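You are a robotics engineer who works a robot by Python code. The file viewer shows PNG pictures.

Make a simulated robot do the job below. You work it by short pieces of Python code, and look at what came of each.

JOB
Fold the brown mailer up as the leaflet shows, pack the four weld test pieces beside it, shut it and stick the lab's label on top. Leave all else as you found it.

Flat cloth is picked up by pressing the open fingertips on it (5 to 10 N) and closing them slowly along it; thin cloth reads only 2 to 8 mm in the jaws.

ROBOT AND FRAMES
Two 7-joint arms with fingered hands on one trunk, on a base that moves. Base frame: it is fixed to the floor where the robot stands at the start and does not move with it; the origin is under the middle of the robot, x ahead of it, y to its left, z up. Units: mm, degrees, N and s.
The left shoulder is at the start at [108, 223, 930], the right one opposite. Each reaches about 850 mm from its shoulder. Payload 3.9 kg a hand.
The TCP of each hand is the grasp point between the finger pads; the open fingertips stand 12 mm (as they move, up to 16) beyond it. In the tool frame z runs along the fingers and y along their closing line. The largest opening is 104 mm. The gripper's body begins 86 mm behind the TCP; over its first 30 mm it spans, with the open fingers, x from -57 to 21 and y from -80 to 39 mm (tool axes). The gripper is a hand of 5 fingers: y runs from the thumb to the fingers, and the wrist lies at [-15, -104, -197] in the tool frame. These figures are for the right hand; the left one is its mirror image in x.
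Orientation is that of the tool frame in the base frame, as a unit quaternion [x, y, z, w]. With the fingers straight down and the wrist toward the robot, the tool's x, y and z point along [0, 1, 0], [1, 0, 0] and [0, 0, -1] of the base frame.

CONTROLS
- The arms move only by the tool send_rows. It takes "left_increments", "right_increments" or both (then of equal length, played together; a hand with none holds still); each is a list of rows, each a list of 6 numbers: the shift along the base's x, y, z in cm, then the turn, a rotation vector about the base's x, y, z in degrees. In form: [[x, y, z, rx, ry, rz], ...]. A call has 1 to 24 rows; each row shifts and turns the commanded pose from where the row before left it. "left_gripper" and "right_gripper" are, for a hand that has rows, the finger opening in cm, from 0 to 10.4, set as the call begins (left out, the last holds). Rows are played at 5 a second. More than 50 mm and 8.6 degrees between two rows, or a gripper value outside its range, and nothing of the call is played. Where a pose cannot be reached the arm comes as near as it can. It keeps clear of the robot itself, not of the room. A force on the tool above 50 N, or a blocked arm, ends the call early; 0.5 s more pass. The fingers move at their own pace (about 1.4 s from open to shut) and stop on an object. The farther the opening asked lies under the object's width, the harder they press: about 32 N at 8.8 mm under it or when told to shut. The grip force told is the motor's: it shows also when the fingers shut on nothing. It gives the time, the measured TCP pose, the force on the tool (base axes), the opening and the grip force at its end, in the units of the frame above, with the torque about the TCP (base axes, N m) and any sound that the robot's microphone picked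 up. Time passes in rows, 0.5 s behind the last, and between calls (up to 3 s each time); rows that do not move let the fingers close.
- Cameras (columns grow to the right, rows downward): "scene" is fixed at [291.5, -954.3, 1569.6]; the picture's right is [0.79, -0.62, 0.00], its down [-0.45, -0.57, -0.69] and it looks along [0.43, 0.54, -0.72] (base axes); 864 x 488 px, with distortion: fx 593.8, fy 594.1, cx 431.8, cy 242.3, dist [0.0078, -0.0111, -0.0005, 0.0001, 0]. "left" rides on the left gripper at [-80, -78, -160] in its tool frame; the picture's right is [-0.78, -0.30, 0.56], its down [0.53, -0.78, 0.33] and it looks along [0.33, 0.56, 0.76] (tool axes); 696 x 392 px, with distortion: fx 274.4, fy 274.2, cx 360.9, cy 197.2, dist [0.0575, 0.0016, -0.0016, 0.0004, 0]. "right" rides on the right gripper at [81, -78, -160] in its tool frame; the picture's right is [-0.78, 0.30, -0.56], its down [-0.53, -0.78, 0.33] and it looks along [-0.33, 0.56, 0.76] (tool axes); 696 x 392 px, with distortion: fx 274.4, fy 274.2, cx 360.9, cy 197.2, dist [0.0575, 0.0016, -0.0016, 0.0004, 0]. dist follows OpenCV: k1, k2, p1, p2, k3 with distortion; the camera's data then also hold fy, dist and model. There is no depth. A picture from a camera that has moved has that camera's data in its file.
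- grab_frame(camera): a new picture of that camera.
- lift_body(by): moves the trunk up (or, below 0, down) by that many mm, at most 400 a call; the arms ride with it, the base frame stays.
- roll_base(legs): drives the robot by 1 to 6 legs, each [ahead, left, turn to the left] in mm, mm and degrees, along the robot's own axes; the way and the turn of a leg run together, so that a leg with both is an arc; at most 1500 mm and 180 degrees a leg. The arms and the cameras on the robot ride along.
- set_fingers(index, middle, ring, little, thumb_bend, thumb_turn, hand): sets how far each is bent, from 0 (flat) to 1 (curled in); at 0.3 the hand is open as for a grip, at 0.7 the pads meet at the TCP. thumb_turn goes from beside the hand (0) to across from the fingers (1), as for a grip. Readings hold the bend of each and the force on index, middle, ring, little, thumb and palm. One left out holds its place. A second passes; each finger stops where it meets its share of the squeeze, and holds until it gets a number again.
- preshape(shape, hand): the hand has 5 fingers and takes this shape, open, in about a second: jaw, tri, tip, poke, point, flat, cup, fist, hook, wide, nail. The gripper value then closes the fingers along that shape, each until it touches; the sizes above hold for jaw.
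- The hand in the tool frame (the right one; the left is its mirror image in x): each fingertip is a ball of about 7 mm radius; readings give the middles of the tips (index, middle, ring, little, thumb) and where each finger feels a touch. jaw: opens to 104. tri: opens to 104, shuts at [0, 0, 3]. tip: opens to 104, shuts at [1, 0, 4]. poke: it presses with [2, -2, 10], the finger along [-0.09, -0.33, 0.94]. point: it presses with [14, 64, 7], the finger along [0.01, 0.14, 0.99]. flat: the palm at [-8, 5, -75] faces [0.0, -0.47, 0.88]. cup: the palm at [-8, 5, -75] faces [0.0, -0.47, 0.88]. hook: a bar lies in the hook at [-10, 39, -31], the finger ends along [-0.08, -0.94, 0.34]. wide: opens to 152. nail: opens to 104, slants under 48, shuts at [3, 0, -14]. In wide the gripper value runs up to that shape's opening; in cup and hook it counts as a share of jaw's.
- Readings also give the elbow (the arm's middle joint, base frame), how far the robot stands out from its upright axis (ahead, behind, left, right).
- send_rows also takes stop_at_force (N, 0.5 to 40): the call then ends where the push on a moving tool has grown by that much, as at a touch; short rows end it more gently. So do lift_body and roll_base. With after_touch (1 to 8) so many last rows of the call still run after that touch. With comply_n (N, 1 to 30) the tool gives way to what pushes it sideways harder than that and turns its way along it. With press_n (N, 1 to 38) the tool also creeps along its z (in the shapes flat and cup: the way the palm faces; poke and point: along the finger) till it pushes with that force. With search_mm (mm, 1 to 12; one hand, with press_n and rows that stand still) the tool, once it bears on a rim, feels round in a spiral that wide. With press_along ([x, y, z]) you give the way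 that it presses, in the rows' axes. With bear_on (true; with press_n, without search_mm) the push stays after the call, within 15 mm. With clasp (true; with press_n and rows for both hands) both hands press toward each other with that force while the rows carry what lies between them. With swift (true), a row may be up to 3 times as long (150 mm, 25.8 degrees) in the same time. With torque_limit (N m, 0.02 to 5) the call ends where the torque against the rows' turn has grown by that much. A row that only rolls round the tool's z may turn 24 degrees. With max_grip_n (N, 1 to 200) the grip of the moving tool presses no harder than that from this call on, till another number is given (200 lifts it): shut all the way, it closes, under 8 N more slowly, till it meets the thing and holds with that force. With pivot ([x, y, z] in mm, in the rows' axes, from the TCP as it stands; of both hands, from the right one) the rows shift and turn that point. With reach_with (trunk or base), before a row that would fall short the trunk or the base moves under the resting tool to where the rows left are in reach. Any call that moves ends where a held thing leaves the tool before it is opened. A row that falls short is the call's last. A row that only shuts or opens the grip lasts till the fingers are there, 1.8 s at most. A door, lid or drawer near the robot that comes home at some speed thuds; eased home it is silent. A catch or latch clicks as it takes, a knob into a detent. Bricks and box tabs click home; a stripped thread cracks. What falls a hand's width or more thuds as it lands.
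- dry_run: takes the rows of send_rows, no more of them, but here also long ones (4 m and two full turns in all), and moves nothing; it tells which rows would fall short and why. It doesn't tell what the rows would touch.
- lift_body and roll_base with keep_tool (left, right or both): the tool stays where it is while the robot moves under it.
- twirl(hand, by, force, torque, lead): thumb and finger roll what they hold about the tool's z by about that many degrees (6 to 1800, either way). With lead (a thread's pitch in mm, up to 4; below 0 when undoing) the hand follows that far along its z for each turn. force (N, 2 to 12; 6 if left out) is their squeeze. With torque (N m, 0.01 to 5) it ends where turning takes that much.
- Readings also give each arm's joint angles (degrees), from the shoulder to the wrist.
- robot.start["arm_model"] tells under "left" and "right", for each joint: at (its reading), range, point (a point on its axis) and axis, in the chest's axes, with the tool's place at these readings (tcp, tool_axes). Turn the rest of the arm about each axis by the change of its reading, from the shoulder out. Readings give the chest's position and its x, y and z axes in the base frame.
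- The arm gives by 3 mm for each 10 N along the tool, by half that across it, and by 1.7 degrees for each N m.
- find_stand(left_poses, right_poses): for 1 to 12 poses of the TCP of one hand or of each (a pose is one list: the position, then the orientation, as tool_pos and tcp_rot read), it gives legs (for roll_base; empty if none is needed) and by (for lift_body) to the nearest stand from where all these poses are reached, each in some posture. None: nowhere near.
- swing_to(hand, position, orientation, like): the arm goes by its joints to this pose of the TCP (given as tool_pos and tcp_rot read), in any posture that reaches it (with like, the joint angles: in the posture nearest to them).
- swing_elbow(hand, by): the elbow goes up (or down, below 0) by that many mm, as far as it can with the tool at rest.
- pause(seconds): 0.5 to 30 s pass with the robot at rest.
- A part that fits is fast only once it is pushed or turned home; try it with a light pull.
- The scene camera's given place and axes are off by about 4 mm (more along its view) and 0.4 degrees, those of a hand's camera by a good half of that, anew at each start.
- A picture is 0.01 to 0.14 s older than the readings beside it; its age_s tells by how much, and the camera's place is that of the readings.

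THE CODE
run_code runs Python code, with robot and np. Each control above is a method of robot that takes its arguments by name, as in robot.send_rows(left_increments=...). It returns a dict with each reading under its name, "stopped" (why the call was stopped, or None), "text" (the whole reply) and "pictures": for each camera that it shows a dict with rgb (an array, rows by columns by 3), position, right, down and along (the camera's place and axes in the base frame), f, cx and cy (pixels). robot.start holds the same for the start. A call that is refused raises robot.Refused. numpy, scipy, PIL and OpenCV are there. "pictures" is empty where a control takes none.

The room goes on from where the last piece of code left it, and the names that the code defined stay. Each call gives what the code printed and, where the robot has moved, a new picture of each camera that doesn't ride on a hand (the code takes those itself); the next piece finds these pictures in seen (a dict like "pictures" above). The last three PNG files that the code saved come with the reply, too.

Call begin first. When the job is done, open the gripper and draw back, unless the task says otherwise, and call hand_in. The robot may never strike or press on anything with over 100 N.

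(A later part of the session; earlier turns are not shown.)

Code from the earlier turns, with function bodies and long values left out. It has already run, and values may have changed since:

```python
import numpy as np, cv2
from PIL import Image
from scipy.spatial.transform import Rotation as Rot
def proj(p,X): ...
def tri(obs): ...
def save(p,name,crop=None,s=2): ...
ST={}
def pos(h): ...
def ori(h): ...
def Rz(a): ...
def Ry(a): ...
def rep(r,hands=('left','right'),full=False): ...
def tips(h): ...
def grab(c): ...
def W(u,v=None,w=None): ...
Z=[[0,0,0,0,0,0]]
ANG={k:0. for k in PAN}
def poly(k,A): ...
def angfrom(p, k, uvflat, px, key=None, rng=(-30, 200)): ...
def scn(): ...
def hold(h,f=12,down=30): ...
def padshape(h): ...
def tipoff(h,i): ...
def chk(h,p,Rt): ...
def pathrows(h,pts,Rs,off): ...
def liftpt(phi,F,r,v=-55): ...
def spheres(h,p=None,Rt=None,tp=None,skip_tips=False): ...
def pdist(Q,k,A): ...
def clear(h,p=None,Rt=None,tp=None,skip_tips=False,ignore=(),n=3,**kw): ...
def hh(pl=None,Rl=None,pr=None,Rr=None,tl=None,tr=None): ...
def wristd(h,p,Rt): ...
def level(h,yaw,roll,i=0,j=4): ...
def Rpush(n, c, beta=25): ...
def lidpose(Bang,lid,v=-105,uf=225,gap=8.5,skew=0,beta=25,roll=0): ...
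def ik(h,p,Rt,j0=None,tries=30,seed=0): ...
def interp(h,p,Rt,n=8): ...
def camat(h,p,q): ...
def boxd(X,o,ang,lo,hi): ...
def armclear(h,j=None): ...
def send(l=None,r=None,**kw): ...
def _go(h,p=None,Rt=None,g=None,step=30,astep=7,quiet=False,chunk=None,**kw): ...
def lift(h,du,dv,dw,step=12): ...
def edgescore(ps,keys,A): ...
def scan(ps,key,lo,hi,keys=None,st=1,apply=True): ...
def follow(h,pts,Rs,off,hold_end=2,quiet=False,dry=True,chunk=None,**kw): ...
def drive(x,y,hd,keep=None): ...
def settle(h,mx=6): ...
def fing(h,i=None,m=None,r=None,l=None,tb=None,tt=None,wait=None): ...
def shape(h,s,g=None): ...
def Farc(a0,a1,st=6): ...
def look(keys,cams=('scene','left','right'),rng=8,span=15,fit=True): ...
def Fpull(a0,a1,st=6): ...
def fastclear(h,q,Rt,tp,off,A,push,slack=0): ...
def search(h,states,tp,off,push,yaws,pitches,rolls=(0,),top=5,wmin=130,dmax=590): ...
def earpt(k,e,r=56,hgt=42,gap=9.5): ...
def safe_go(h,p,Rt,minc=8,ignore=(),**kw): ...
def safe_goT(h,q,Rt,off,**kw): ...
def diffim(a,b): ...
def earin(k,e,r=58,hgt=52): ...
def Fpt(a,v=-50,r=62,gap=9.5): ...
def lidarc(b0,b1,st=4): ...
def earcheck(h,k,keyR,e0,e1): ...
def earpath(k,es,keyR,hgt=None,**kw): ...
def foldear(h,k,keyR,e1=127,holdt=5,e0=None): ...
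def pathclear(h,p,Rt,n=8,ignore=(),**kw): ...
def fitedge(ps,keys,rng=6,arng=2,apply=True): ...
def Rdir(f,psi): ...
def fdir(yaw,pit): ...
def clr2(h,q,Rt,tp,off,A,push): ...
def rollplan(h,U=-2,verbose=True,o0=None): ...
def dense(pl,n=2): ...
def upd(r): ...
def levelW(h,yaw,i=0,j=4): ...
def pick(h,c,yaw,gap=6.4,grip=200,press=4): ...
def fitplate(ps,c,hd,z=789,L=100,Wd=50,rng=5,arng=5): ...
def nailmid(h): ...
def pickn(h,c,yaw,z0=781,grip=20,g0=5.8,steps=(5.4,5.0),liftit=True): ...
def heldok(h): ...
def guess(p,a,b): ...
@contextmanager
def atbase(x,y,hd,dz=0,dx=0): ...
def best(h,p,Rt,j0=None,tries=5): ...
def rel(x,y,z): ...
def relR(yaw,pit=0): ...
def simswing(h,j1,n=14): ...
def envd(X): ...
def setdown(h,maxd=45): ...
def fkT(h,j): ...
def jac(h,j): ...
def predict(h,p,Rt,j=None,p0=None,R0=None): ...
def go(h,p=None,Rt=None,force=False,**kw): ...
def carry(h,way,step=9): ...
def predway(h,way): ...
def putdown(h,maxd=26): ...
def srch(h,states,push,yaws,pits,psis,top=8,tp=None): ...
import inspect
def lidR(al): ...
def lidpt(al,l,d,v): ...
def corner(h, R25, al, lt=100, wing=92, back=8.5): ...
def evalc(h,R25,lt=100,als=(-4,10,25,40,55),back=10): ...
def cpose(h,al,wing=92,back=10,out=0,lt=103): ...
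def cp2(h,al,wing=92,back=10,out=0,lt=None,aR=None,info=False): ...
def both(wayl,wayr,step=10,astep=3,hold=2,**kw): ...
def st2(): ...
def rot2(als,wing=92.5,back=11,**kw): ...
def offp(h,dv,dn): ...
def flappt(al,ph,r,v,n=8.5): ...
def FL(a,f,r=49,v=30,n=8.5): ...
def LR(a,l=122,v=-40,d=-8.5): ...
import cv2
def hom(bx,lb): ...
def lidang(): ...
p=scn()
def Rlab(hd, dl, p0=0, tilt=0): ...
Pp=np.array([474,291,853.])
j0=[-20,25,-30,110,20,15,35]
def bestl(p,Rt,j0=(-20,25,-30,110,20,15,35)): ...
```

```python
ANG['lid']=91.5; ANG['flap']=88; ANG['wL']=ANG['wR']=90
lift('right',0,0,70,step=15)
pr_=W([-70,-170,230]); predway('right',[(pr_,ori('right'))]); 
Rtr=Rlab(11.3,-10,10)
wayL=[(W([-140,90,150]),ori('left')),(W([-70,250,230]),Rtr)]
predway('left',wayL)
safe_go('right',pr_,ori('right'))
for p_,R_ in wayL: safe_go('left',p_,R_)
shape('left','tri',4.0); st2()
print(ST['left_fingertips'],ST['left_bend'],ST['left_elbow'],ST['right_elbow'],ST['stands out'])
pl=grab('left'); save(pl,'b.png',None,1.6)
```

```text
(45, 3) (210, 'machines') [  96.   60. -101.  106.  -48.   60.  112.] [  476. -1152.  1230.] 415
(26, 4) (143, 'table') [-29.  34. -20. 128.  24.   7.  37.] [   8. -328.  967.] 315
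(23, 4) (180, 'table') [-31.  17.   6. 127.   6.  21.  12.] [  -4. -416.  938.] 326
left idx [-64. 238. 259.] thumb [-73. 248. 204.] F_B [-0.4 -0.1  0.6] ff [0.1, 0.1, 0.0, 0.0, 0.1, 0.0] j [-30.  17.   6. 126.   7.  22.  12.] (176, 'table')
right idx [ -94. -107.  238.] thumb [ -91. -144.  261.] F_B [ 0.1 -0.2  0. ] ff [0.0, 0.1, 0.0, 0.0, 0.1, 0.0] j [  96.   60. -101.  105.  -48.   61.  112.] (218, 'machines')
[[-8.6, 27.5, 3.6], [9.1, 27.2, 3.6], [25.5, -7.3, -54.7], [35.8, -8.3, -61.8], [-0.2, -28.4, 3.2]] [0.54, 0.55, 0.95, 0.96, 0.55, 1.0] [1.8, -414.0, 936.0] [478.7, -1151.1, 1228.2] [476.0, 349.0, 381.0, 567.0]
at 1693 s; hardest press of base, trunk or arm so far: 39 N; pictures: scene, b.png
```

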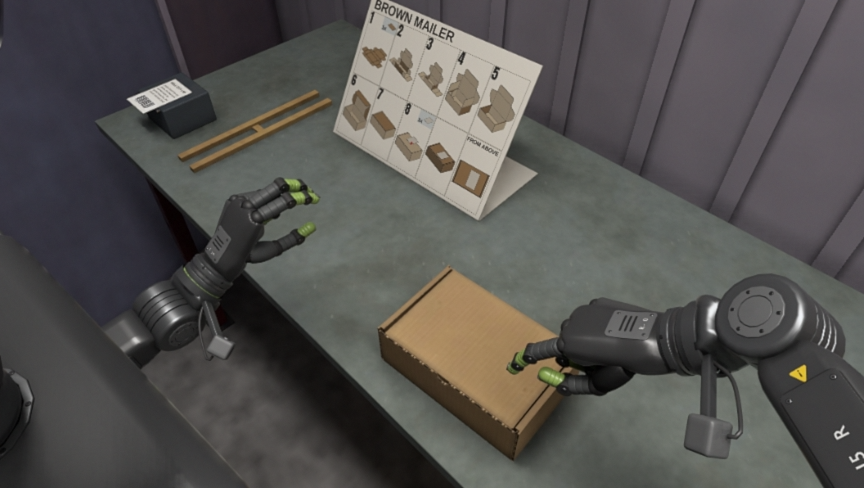

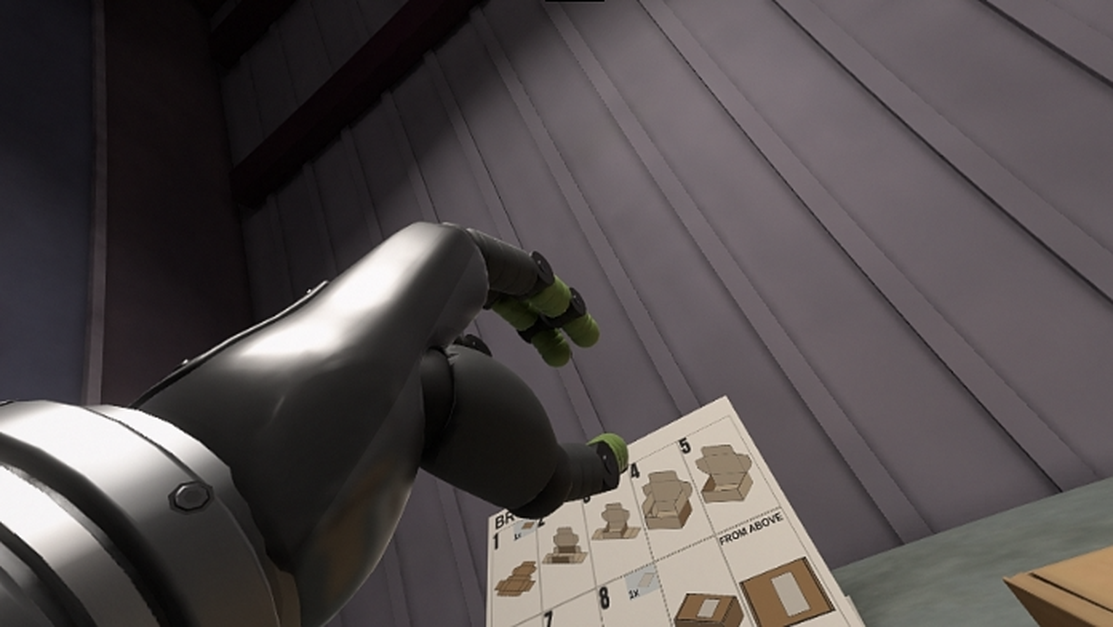

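```python
drive(90,-330,10)
drive(30,-65,10)
print(ST['left_elbow'],ST['right_elbow'],pos('left'),pos('right'))
pr=grab('right'); save(pr,'c.png',None,1.6); pl=grab('left'); save(pl,'b.png',None,1.6)
```

```text
t=1696 stopped=None
  left pos [ 421.9  -22.6 1012.9] F [-0.4  0.1 -0.5] gap 39.8 gf 0.1 ff [0.0, 0.0, 0.0, 0.0, 0.1, 0.0]
  right pos [ 497.3 -431.  1009.7] F [-0.7 -0.6 -1.6] gap 96.0 gf 0.1 ff [0.0, 0.0, 0.0, 0.0, 0.1, 0.0]
  TEXT: hardest press of base, trunk or arm so far: 39 N | stops so far: 4
[89.8, -328.7, 9.8] [(217, 'table'), (303, 'disp')] [(253, 'cam'), (357, 'table')]
t=1698 stopped=None
  left pos [ 366.3  236.  1014.3] F [-0.1  0.8  0. ] gap 39.8 gf 0.0 ff [0.1, 0.1, 0.0, 0.1, 0.1, 0.0]
  right pos [ 437.9 -174.5 1009.1] F [-0.4  0.   0.5] gap 96.0 gf 0.1 ff [0.0, 0.0, 0.0, 0.0, 0.0, 0.1]
  TEXT: hardest press of base, trunk or arm so far: 39 N | stops so far: 4
[32.6, -64.5, 9.7] [(117, 'wallL'), (239, 'table')] [(357, 'table'), (413, 'cam')]
[-148.2, 228.9, 935.1] [310.3, -525.1, 1228.6] [ 366.3  236.  1014.3] [ 437.9 -174.5 1009.1]
at 1698 s; hardest press of base, trunk or arm so far: 39 N; pictures: scene, c.png, b.png
```

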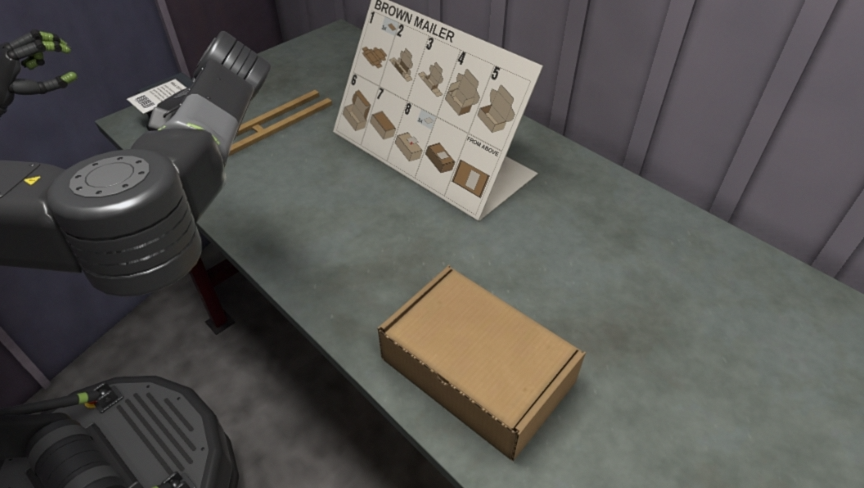

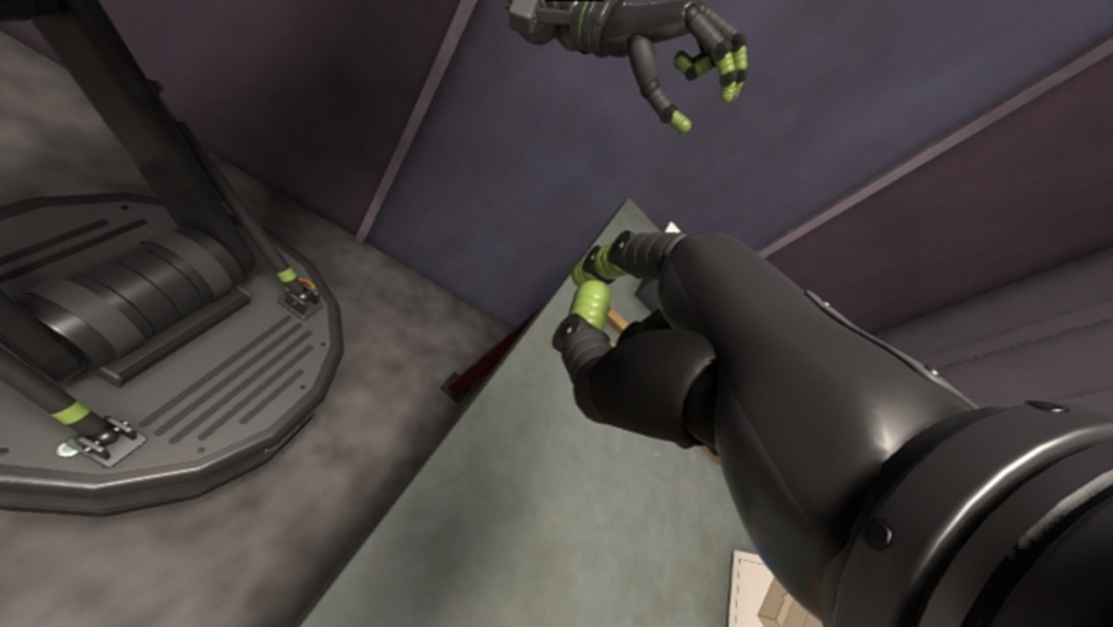

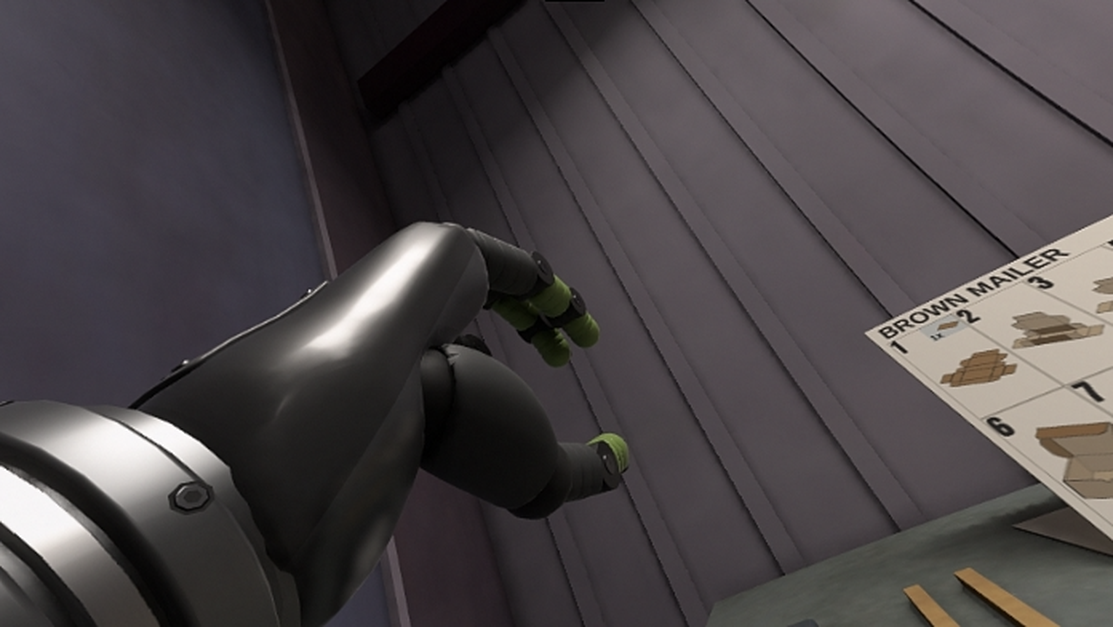

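```python
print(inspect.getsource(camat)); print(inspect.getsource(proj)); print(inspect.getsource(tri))
LC=np.array([(464,258,853),(454,332,853),(567,346,853),(577,270,853.)])
for p_,R_ in [((450,40,1000),Rdir(fdir(100,82),0)),((480,60,980),Rdir(fdir(70,80),0)),((520,100,980),Rdir(fdir(80,85),0)),((540,130,980),Rdir(fdir(90,90-1e-3),0)),((540,130,980),Rdir(fdir(70,80),0))]:
    c=camat('right',np.array(p_,float),R_); print(p_,proj(c,LC).round().tolist(),c['position'].round(),predict('right',np.array(p_,float),R_))
for p_,R_ in [((400,300,960),Rlab(6,0,45)),((420,330,940),Rlab(6,0,50)),((440,350,940),Rlab(6,10,55)),((400,330,930),Rlab(6,10,40))]:
    c=camat('left',np.array(p_,float),R_); print(p_,proj(c,LC).round().tolist(),c['position'].round(),predict('left',np.array(p_,float),R_))
```

```text
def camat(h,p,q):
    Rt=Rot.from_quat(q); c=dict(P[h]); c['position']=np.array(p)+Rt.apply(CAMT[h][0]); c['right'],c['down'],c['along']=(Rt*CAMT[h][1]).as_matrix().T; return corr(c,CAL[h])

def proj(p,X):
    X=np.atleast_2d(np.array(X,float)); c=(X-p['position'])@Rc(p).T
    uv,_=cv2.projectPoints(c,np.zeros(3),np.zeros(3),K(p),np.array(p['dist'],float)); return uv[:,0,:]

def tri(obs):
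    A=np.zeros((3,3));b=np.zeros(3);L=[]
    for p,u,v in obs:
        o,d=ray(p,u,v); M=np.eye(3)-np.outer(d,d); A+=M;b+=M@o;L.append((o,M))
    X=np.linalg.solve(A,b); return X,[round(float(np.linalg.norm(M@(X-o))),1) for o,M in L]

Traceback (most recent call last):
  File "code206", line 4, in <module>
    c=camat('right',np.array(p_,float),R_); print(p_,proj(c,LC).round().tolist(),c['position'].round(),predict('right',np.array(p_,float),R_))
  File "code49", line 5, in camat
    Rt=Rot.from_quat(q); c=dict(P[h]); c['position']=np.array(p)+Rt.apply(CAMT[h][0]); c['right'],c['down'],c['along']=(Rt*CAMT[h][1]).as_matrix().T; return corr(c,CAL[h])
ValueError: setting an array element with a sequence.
at 1698 s; hardest press of base, trunk or arm so far: 39 N; pictures: none, as the robot has not moved
```

```python
for p_,R_ in [((450,40,1000),Rdir(fdir(100,82),0)),((480,60,980),Rdir(fdir(70,80),0)),((520,100,980),Rdir(fdir(80,85),0)),((540,130,980),Rdir(fdir(90,89),0)),((540,130,980),Rdir(fdir(70,80),0)),((520,120,980),Rdir(fdir(50,80),0))]:
    c=camat('right',np.array(p_,float),R_.as_quat()); print(p_,proj(c,LC).round().tolist(),c['position'].round(),predict('right',np.array(p_,float),R_))
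for p_,R_ in [((400,300,960),Rlab(6,0,45)),((420,330,940),Rlab(6,0,50)),((440,350,940),Rlab(6,10,55)),((400,330,930),Rlab(6,10,40))]:
    c=camat('left',np.array(p_,float),R_.as_quat()); print(p_,proj(c,LC).round().tolist(),c['position'].round(),predict('left',np.array(p_,float),R_))
```

```text
(450, 40, 1000) [[374.0, 200.0], [388.0, 177.0], [429.0, 219.0], [419.0, 247.0]] [ 412.  -85. 1153.] ((46, 3), (347, 'table'), array([  94.3,   25.1, -101. ,   89.5,  -50.9,   48.1,  125.3]))
(480, 60, 980) [[306.0, 150.0], [309.0, 116.0], [366.0, 146.0], [368.0, 180.0]] [ 384.  -35. 1129.] ((2, 7), (323, 'table'), array([ 104.5,   23.2, -118.9,   98. ,  -71.9,   17.7,  170. ]))
(520, 100, 980) [[301.0, 152.0], [315.0, 116.0], [374.0, 156.0], [367.0, 192.0]] [ 442.    4. 1138.] ((28, 7), (334, 'table'), array([  95.8,   13.2, -106.8,   74.8,  -57.2,   38.4,  143.9]))
(540, 130, 980) [[303.0, 154.0], [326.0, 121.0], [383.0, 170.0], [368.0, 206.0]] [ 477.   32. 1144.] ((25, 2), (331, 'disp'), array([  92.4,    1.8, -102.3,   54. ,  -51.7,   53.9,  127.4]))
(540, 130, 980) [[248.0, 165.0], [259.0, 122.0], [332.0, 156.0], [331.0, 197.0]] [ 444.   35. 1129.] ((17, 7), (323, 'table'), array([  96.6,   10.4, -110.6,   73.3,  -59.5,   27.4,  154.5]))
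(520, 120, 980) [[222.0, 166.0], [212.0, 112.0], [299.0, 131.0], [312.0, 175.0]] [ 397.   64. 1129.] ((-63, 7), (327, 'table'), array([ 107.4,   11. , -122.6,   90.3, -116.8,   18.8,  234.8]))
(400, 300, 960) [[492.0, 277.0], [420.0, 312.0], [417.0, 253.0], [468.0, 224.0]] [ 241.  204. 1015.] ((21, 4), (69, 'wallL'), array([-22.5,  27.9,  10.9, 132.5,  13.1, -27.9,  17.7]))
(420, 330, 940) [[515.0, 251.0], [432.0, 293.0], [420.0, 229.0], [477.0, 196.0]] [ 267.  235. 1009.] ((25, 4), (41, 'wallL'), array([-17.9,  35. ,   9.7, 125.9,  17. , -30.5,  20.3]))
(440, 350, 940) [[562.0, 265.0], [455.0, 297.0], [446.0, 214.0], [517.0, 180.0]] [ 312.  232. 1023.] ((24, 4), (102, 'wallL'), array([ -7.9,  24. ,  10.6, 125.4,  11. , -47.1,  16.6]))
(400, 330, 930) [[531.0, 247.0], [441.0, 282.0], [450.0, 227.0], [513.0, 196.0]] [256. 207. 970.] ((27, 4), (119, 'wallL'), array([-21.9,  12.9,  13.4, 125.8,   6.8, -18.4,  11. ]))
at 1698 s; hardest press of base, trunk or arm so far: 39 N; pictures: none, as the robot has not moved
```

```python
safe_go('left',[400,320,940],Rlab(6,12,40)); 
safe_go('right',[520,95,990],Rdir(fdir(77,83),0)); st2(); print(hh())
pl1=grab('left'); pr1=grab('right'); save(pl1,'b.png',(380,150,620,330),4.5); save(pr1,'c.png',(220,60,420,220),5); save(pl1,'a.png',None,1.6)
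print(proj(pl1,LC).round(),proj(pr1,LC).round())
```

```text
left idx [-25. 961. 174.] thumb [-62. 965. 132.] F_B [-0.3 -0.1  0. ] ff [0.1, 0.0, 0.0, 0.0, 0.1, 0.1] j [-20.   8.  13. 128.   4. -22.   8.] (169, 'wallL')
right idx [ 25. 788. 214.] thumb [ 14. 753. 238.] F_B [ 0.3  0.3 -0.4] ff [0.1, 0.0, 0.0, 0.0, 0.0, 0.0] j [  96.   16. -107.   78.  -59.   35.  148.] (336, 'table')
(166, 'pip', 'tip')
[[528. 261.]
 [440. 291.]
 [452. 233.]
 [515. 204.]] [[291. 157.]
 [303. 121.]
 [363. 157.]
 [359. 193.]]
at 1704 s; hardest press of base, trunk or arm so far: 39 N; pictures: scene, b.png, c.png, a.png
```

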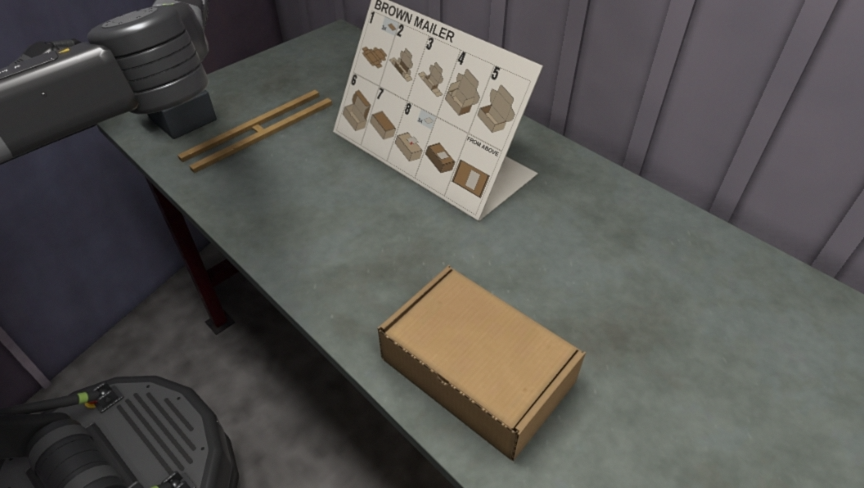

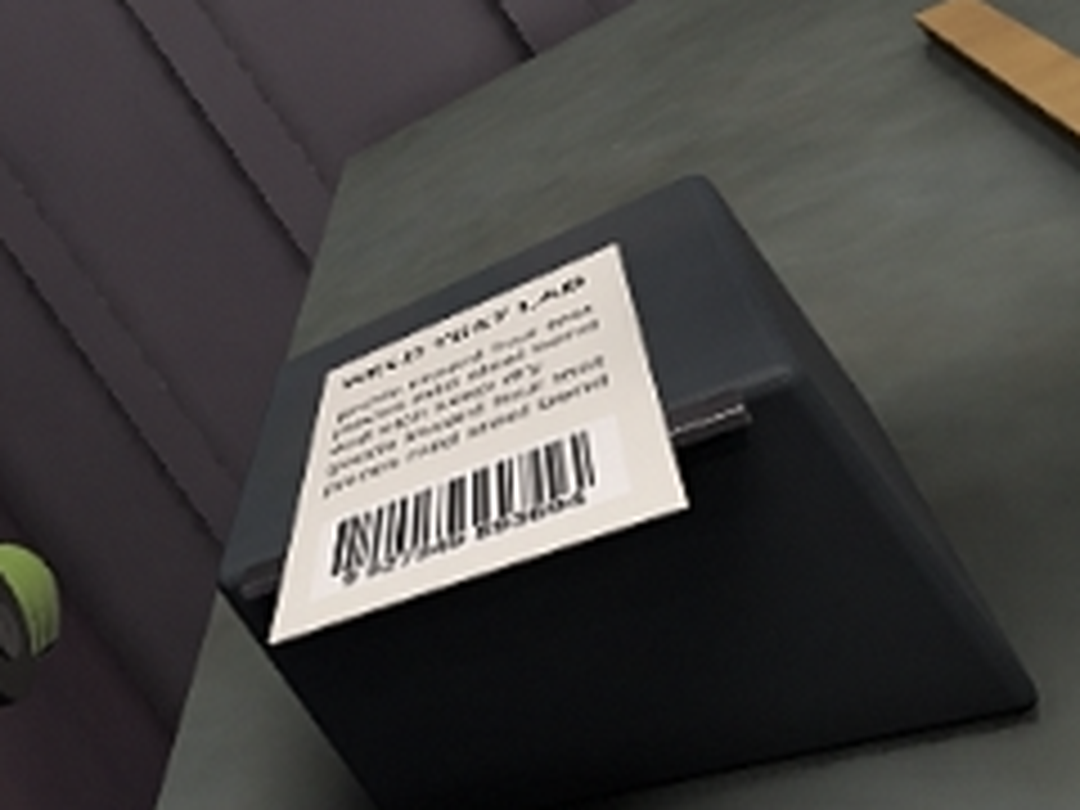

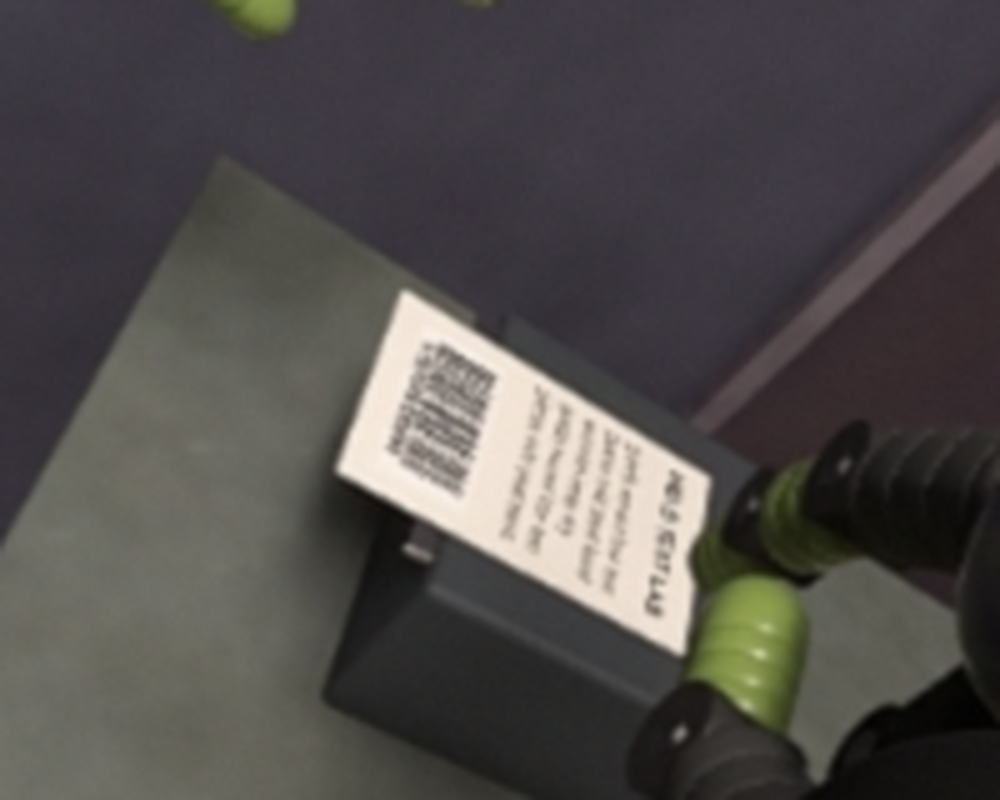

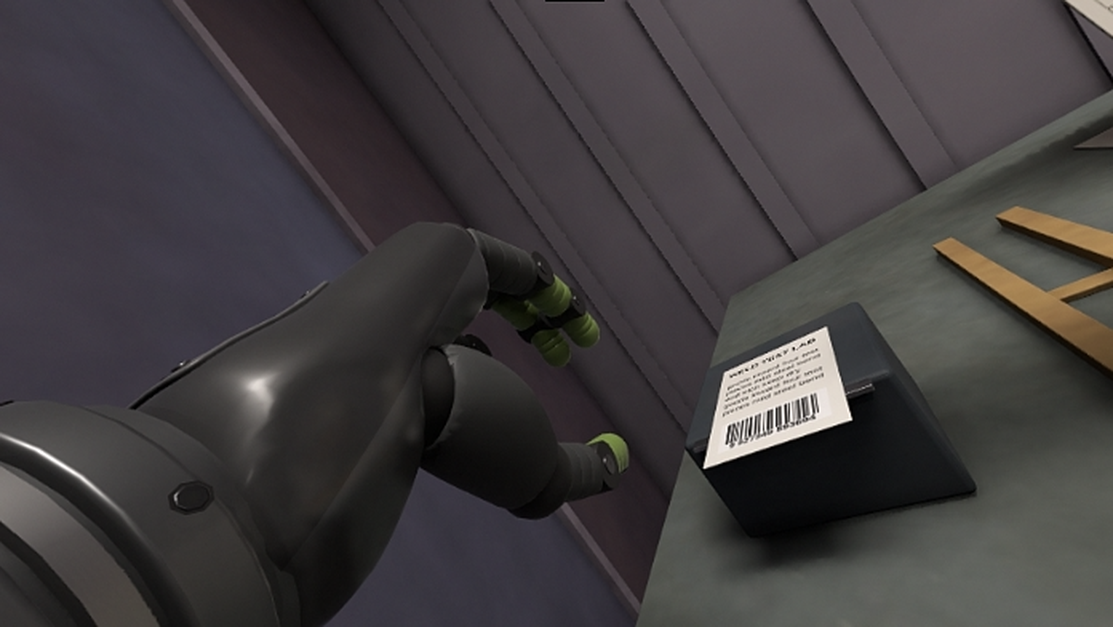

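```python
def px(c,s,q): return (c[0]+q[0]/s-0.5,c[1]+q[1]/s-0.5)
A_={'NR':((689,507),(335,470)),'NL':((269,643),(403,289)),'FL':((329,370),(712,476)),'FR':((617,242),(685,657)),'rodR':((748,415),(415,555)),'dispR':((795,385),(430,592)),'footR':((1038,705),(322,698))}
LP={}
for k,(a,b) in A_.items():
    X,e=tri([(pl1,*px((380,150),4.5,a)),(pr1,*px((220,60),5,b))]); LP[k]=X; print(k,X.round(1),e)
ax=(LP['FL']+LP['FR']-LP['NL']-LP['NR'])/2; print(np.linalg.norm(ax),np.degrees(np.arctan2(ax[1],ax[0])),np.linalg.norm(LP['NL']-LP['NR']),np.linalg.norm(LP['FL']-LP['FR']))
axu=ax/np.linalg.norm(ax); N0=(LP['NL']+LP['NR'])/2; print(N0,[(k,round((LP[k]-N0)@axu)) for k in('rodR','dispR','footR')])
```

```text
NR [456.  253.8 856.6] [0.8, 0.8]
NL [447.5 329.  856.9] [0.8, 0.8]
FL [560.6 342.  857.5] [1.4, 1.4]
FR [570.  267.2 856.4] [0.9, 0.9]
rodR [484.9 246.3 852.9] [1.3, 1.3]
dispR [493.1 239.4 851.2] [1.3, 1.3]
footR [491.  237.7 784.3] [1.2, 1.2]
114.32161884868555 6.620559325747099 75.65235915499902 75.31115817588015
[451.7 291.4 856.8] [('rodR', 28), ('dispR', 35), ('footR', 33)]
at 1704 s; hardest press of base, trunk or arm so far: 39 N; pictures: none, as the robot has not moved
```

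```python
axu=Rz(6.6).apply([1,0,0]); Rpin=Rlab(6.6,-8,6); offp_=np.array([0,0,3.5])
def pinp(depth,dz=0): return N0+axu*depth+[0,0,dz]-Rpin.apply(offp_)
predway('left',[(pinp(-50,40),Rpin),(pinp(-35),Rpin),(pinp(12),Rpin)])
_e=envd
safe_go('left',pinp(-55,40),Rpin,ignore=('disp',)); safe_go('left',pinp(-30),Rpin,ignore=('disp',),step=10)
send(l=Z*3,lg=3.2,quiet=True); settle('left'); st2(); print(tips('left').round(1),ST['left_elbow'])
pl2=grab('left'); pr2=grab('right')
Lq=np.array([LP[k] for k in('NR','NL','FL','FR')])
def mark(p,name,crop,s,X,closed=True,dots=None):
    im=cv2.resize(np.ascontiguousarray(p['rgb'][crop[1]:crop[3],crop[0]:crop[2]]),None,fx=s,fy=s,interpolation=cv2.INTER_CUBIC)
    if X is not None:
        uv=(proj(p,X)+.5-crop[:2])*s; cv2.polylines(im,[np.round(uv).astype('i4')],closed,(0,255,255),1)
    if dots is not None:
        for q in (proj(p,dots)+.5-crop[:2])*s: cv2.circle(im,tuple(np.round(q).astype(int).tolist()),3,(255,0,0),-1)
    Image.fromarray(im).save(name)
mark(pl2,'b.png',(280,140,520,340),4.5,Lq,dots=tips('left')); mark(pr2,'c.png',(200,40,420,220),5,Lq,dots=tips('left'))
```

```text
(28, 4) (111, 'wallL') [-20.  20.   2.  94.   6.  49.  15.] [-100.  252.  920.] 466
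(42, 2) (115, 'wallL') [-14.  19.  -1.  82.   5.  55.  15.] [-72. 249. 910.] 507
(41, 2) (95, 'table') [-6. 18. -3. 76.  5. 53. 16.] [-28. 254. 904.] 529
Traceback (most recent call last):
  File "code210", line 5, in <module>
    safe_go('left',pinp(-55,40),Rpin,ignore=('disp',)); safe_go('left',pinp(-30),Rpin,ignore=('disp',),step=10)
    ~~~~~~~^^^^^^^^^^^^^^^^^^^^^^^^^^^^^^^^^^^^^^^^^^^
  File "code65", line 8, in safe_go
    if c[0][0]<minc or c[1][0]<20: raise RuntimeError('path not clear %s'%(c,))
                                   ^^^^^^^^^^^^^^^^^^^^^^^^^^^^^^^^^^^^^^^^^^^^
RuntimeError: path not clear ((-19, 'table', 'wrist'), (158, 'tip', 'tip'))
at 1704 s; hardest press of base, trunk or arm so far: 39 N; pictures: none, as the robot has not moved
```

```python
def envclear(h,p,Rt,n=8):
    b={}
    for a,B_ in interp(h,p,Rt,n):
        X,rad,nm=spheres(h,a,B_)
        for k,v in envd(X).items():
            i=np.argmin(v-rad); b[k]=min(b.get(k,(999,)),(round(float((v-rad)[i])),nm[i]))
    return sorted((v,k) for k,v in b.items())[:3]
print(envclear('left',pinp(-55,40),Rpin)); 
X,rad,nm=spheres('left',pinp(12),Rpin); print(sorted(zip((envd(X)['table']-rad).round(),nm))[:4])
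go('left',pinp(-55,40),Rpin,quiet=True); print(envclear('left',pinp(-30),Rpin)); go('left',pinp(-30),Rpin,step=10,quiet=True)
send(l=Z*3,lg=3.2,quiet=True); settle('left'); st2(); print(tips('left').round(1),ST['left_elbow'])
pl2=grab('left'); pr2=grab('right')
Lq=np.array([LP[k] for k in('NR','NL','FL','FR')])
def mark(p,name,crop,s,X,closed=True,dots=None):
    im=cv2.resize(np.ascontiguousarray(p['rgb'][crop[1]:crop[3],crop[0]:crop[2]]),None,fx=s,fy=s,interpolation=cv2.INTER_CUBIC)
    if X is not None:
        uv=(proj(p,X)+.5-crop[:2])*s; cv2.polylines(im,[np.round(uv).astype('i4')],closed,(0,255,255),1)
    if dots is not None:
        for q in (proj(p,dots)+.5-crop[:2])*s: cv2.circle(im,tuple(np.round(q).astype(int).tolist()),3,(255,0,0),-1)
    Image.fromarray(im).save(name)
mark(pl2,'b.png',(280,140,520,340),4.5,Lq,dots=tips('left')); mark(pr2,'c.png',(200,40,420,220),5,Lq,dots=tips('left'))
```

```text
[((56, 'ttip'), 'disp'), ((63, 'tip_ip'), 'table'), ((188, 'wrist'), 'wallL')]
[(np.float64(17.0), 'tip_ip'), (np.float64(17.0), 'tm'), (np.float64(34.0), 'tb'), (np.float64(41.0), 'ttip')]
[((17, 'tip_ip'), 'table'), ((30, 'ttip'), 'disp'), ((188, 'wrist'), 'wallL')]
left idx [-28. 920.  98.] thumb [-32. 929.  52.] F_B [ 0.4  0.  -0.5] ff [0.1, 0.0, 0.0, 0.0, 0.0, 0.1] j [-12.  18.  -1.  80.   5.  54.  15.] (125, 'table')
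right idx [ 26. 787. 214.] thumb [ 15. 753. 237.] F_B [-0.4  0.8 -0.3] ff [0.0, 0.1, 0.0, 0.1, 0.1, 0.1] j [  96.   16. -107.   78.  -59.   35.  148.] (335, 'table')
[[426.1 278.8 879.5]
 [426.9 295.5 879.8]
 [365.7 313.8 855.6]
 [358.8 324.2 855.4]
 [421.1 286.4 832.9]] [-54.0, 245.3, 907.9]
at 1711 s; hardest press of base, trunk or arm so far: 39 N; pictures: scene, b.png, c.png
```

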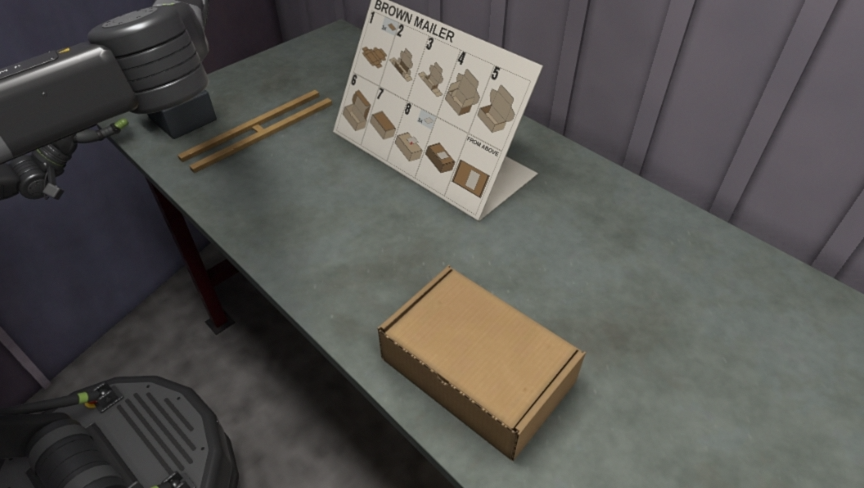

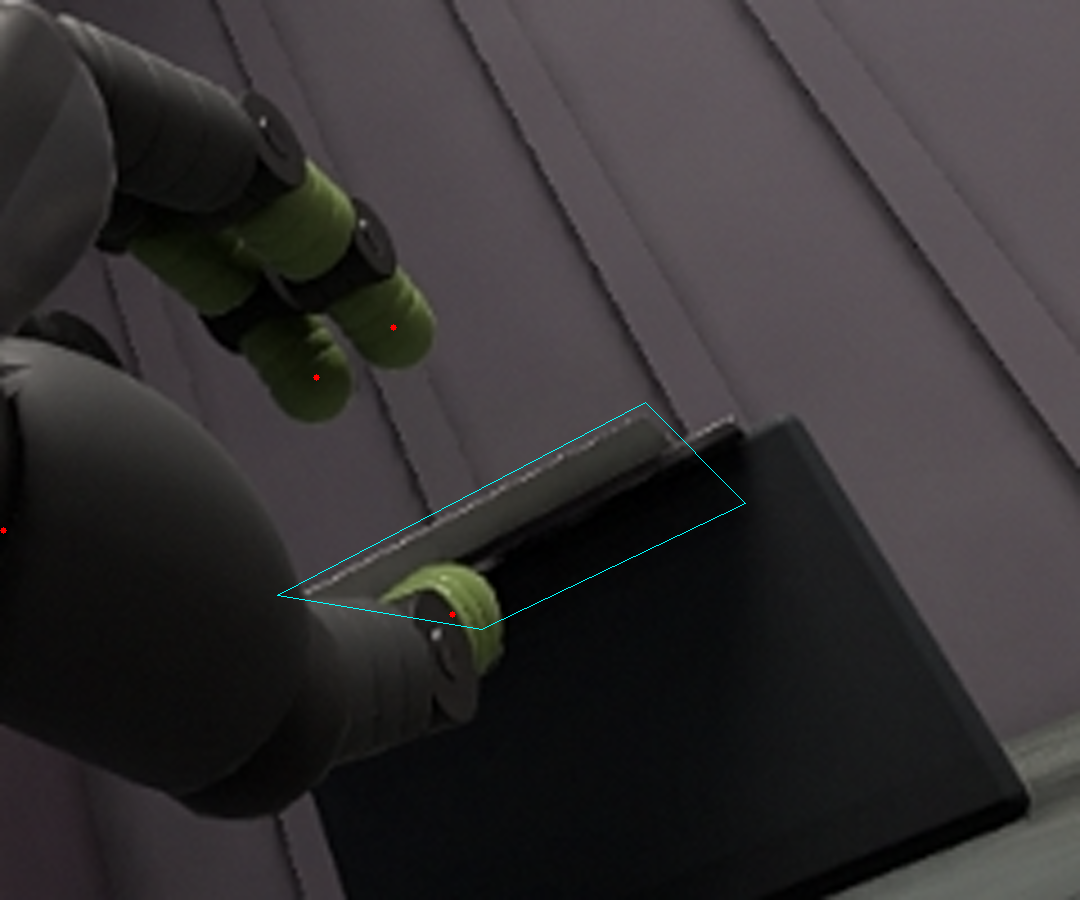

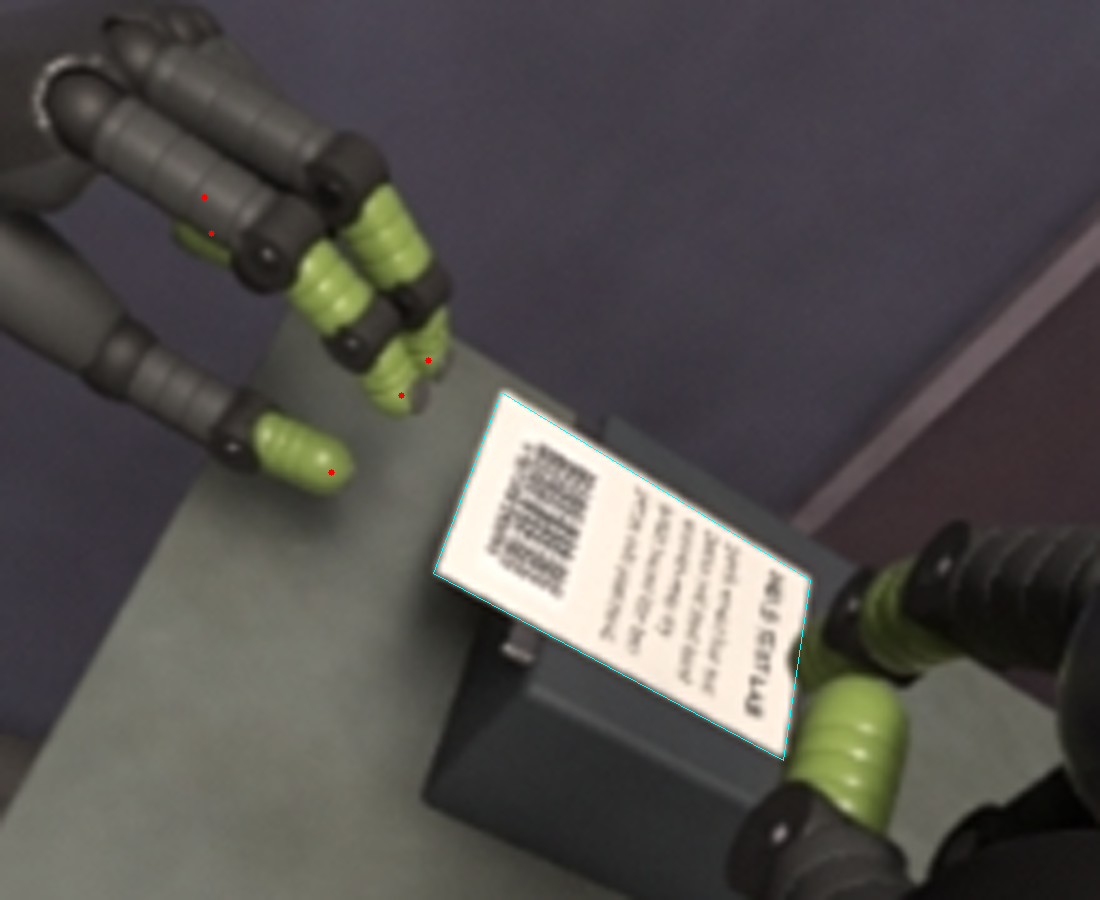

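```python
r=go('left',pinp(12,-1.8),Rpin,step=5,stop_at_force=3); print(tips('left').round(1))
send(l=Z*3,lg=1.2,quiet=True); print(tips('left')[[0,1,4]].round(1),ST['left_finger forces'])
pl3=grab('left'); mark(pl3,'a.png',(280,140,520,340),4.5,Lq-[0,0,1.8],dots=tips('left'))
r=send(l=Z*8,lg=0,max_grip_n=7); settle('left'); rep(ST,['left']); print(tips('left')[[0,1,4]].round(1),ST['left_fingertips'],ST.get('left_touch'))
pl3=grab('left'); pr3=grab('right')
mark(pl3,'b.png',(280,140,520,340),4.5,Lq-[0,0,1.8]); mark(pr3,'c.png',(200,40,420,220),5,Lq)
```

```text
t=1714 stopped=None
  left pos [460.1 292.6 855. ] F [ 0.4 -0.3  0.4] gap 33.6 gf 0.0 ff [0.1, 0.0, 0.1, 0.0, 0.0, 0.0]
  TEXT: left joints allow a turn about the tool's z of: [130.0, -70.0] | hardest press of base, trunk or arm so far: 39 N | stops so far: 4
[[466.  284.5 877.4]
 [466.8 301.2 877.7]
 [405.6 319.5 853.5]
 [398.7 330.  853.2]
 [461.  292.1 830.8]]
[[464.7 283.4 868. ]
 [465.8 301.6 866.9]
 [461.5 292.5 840.9]] [0.1, 0.1, 0.1, 0.0, 0.0, 0.0]
t=1718 stopped=None
  left pos [459.9 292.6 855.1] F [0.9 0.2 0.6] gap 1.2 gf 7.2 ff [2.8, 2.5, 0.0, 0.1, 5.2, 0.1]
  TEXT: left joints allow a turn about the tool's z of: [130.0, -70.0] | hardest press of base, trunk or arm so far: 39 N | stops so far: 4
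t=1719 stopped=None
  left pos [459.9 292.7 855.1] F [0.5 0.2 0. ] gap 1.2 gf 7.1 ff [2.9, 2.6, 0.1, 0.0, 5.1, 0.0]
  TEXT: hardest press of base, trunk or arm so far: 39 N | stops so far: 4
[[462.9 282.  860.4]
 [463.9 301.4 861.6]
 [461.6 292.8 850.3]] [[-10.6, 5.6, 2.7], [8.8, 6.9, 3.1], [25.5, -3.8, -65.1], [36.8, -4.3, -70.9], [0.1, -4.6, 2.2]] [[-8.4, 0.5, 4.1], [7.7, 0.7, 4.6], None, None, [-0.6, 0.2, 2.6]]
at 1719 s; hardest press of base, trunk or arm so far: 39 N; pictures: scene, a.png, b.png, c.png
```

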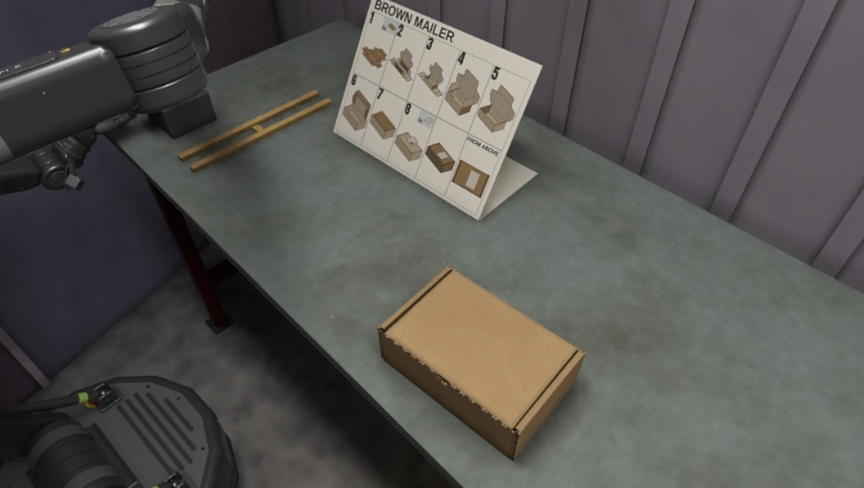

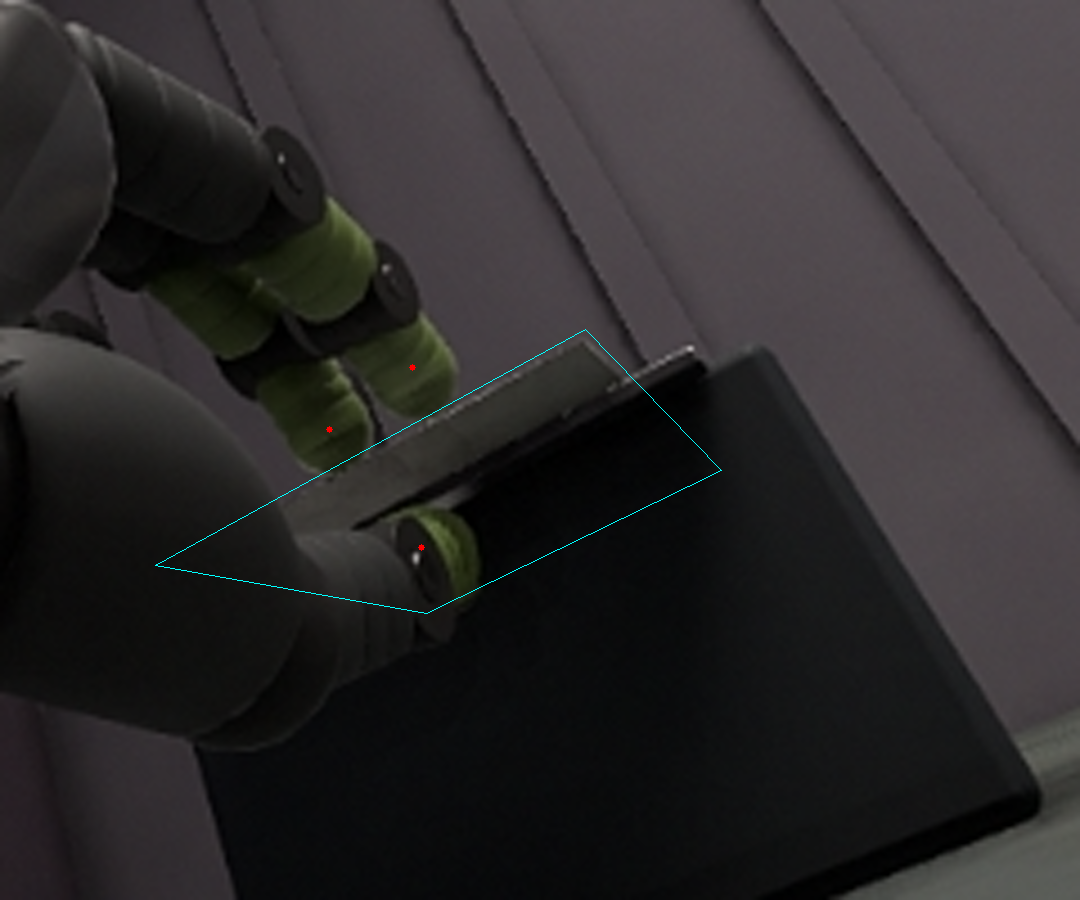

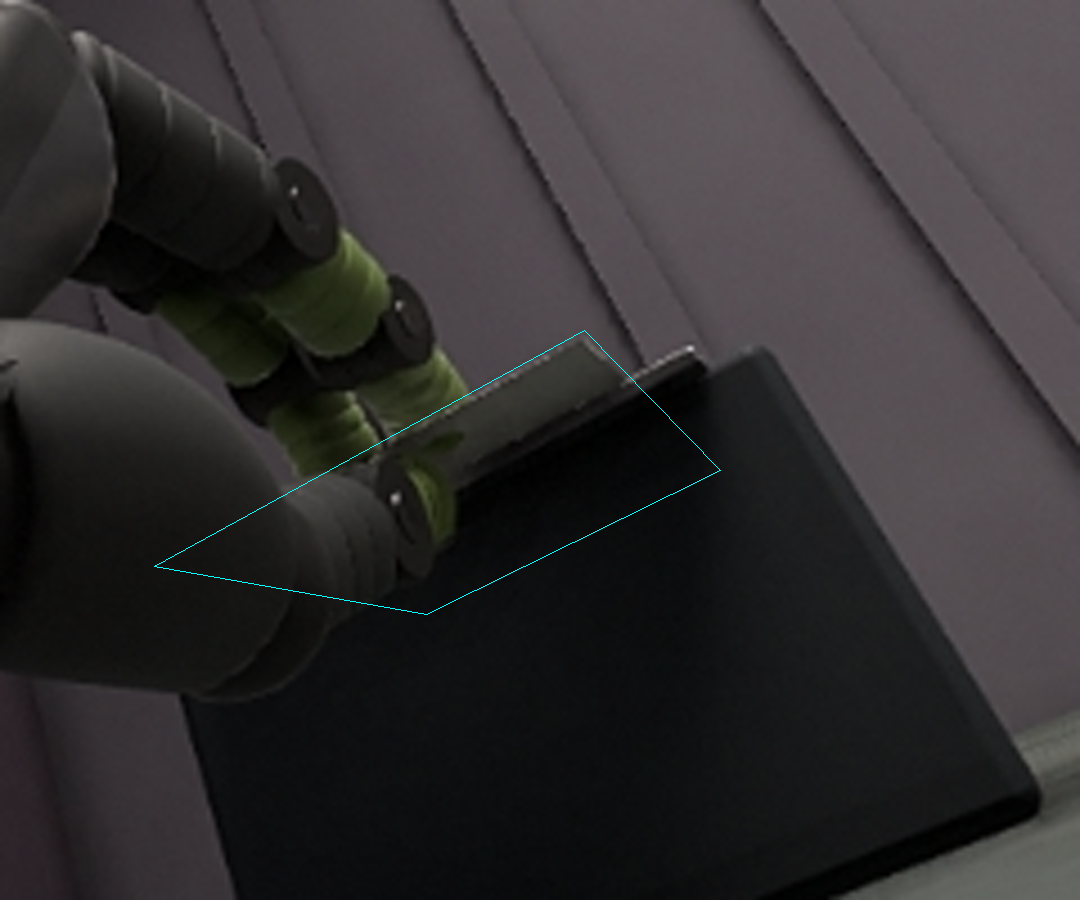

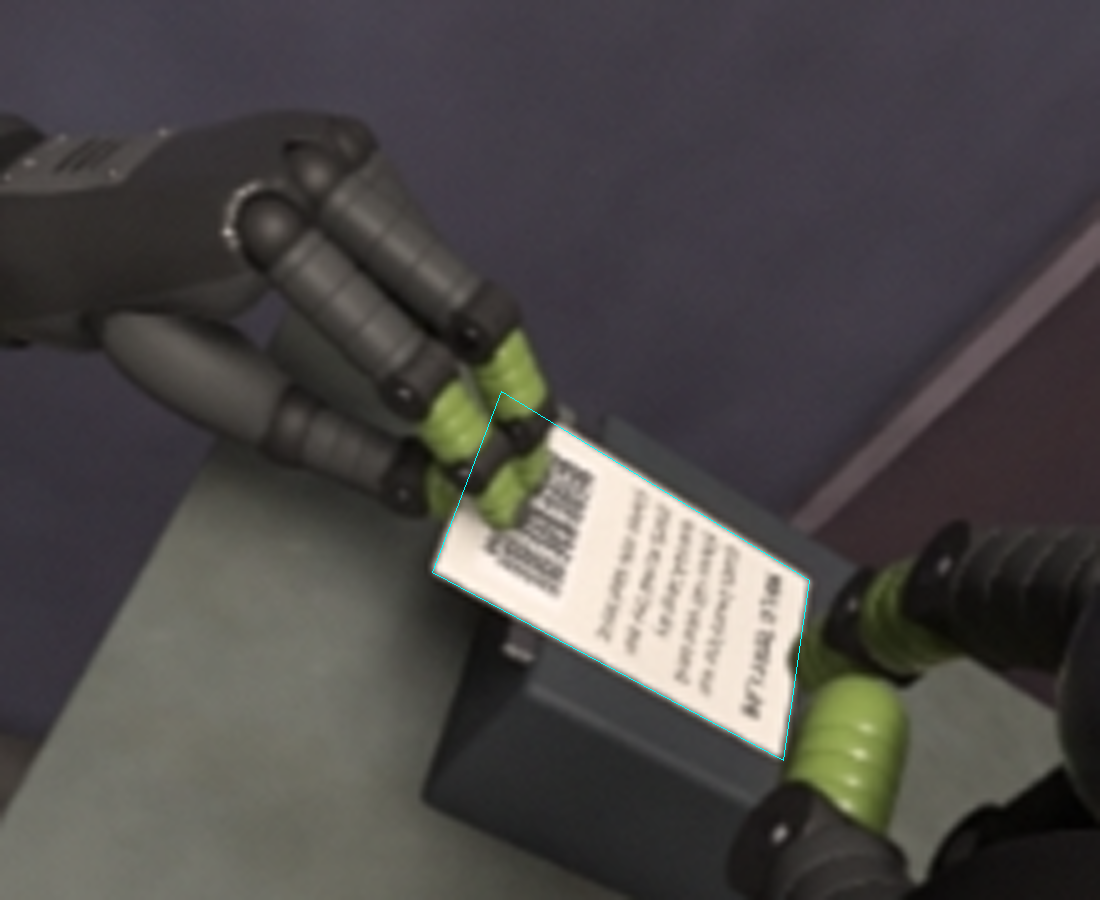

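```python
def dW(d,n=1): return [[*(np.array(d,float)/10/n),0,0,0]]*n
for i in range(6):
    r=send(l=dW(-axu*2.5+[0,0,1.2],2)+Z*2,quiet=True)
    F=np.array(r.get('left_mean force',r['left_force'])); print(i,pos('left').round(1),F.round(1),r['left_finger_gap'],r['left_finger forces'],r['stopped'],r.get('heard'))
    if np.linalg.norm(F)>4 or r['stopped']: break
pl3=grab('left'); pr3=grab('right')
mark(pl3,'b.png',(280,140,520,340),4.5,Lq-[0,0,1.8]); mark(pr3,'c.png',(200,40,420,220),5,Lq)
```

```text
0 [456.8 293.4 857.1] [-0.   0.1  0.1] 1.2 [2.7, 2.5, 0.0, 0.0, 5.1, 0.0] None None
1 [455.  293.2 856.1] [ 0.1  0.3 -0.1] 1.2 [2.7, 2.6, 0.1, 0.1, 5.1, 0.0] None None
2 [452.2 293.6 858.5] [-0.4  0.1 -0. ] 1.2 [2.7, 2.5, 0.0, 0.0, 5.0, 0.0] None None
3 [450.8 291.3 858.7] [0.7 0.1 0.1] 1.2 [2.6, 2.4, 0.0, 0.0, 5.1, 0.0] None None
4 [447.4 291.  858.6] [-0.1 -0.1 -0. ] 1.2 [2.7, 2.5, 0.0, 0.1, 5.1, 0.0] None None
5 [444.4 290.6 862.3] [ 0.3  0.1 -0.1] 1.2 [2.6, 2.5, 0.1, 0.1, 5.1, 0.0] None None
at 1725 s; hardest press of base, trunk or arm so far: 39 N; pictures: scene, b.png, c.png
```

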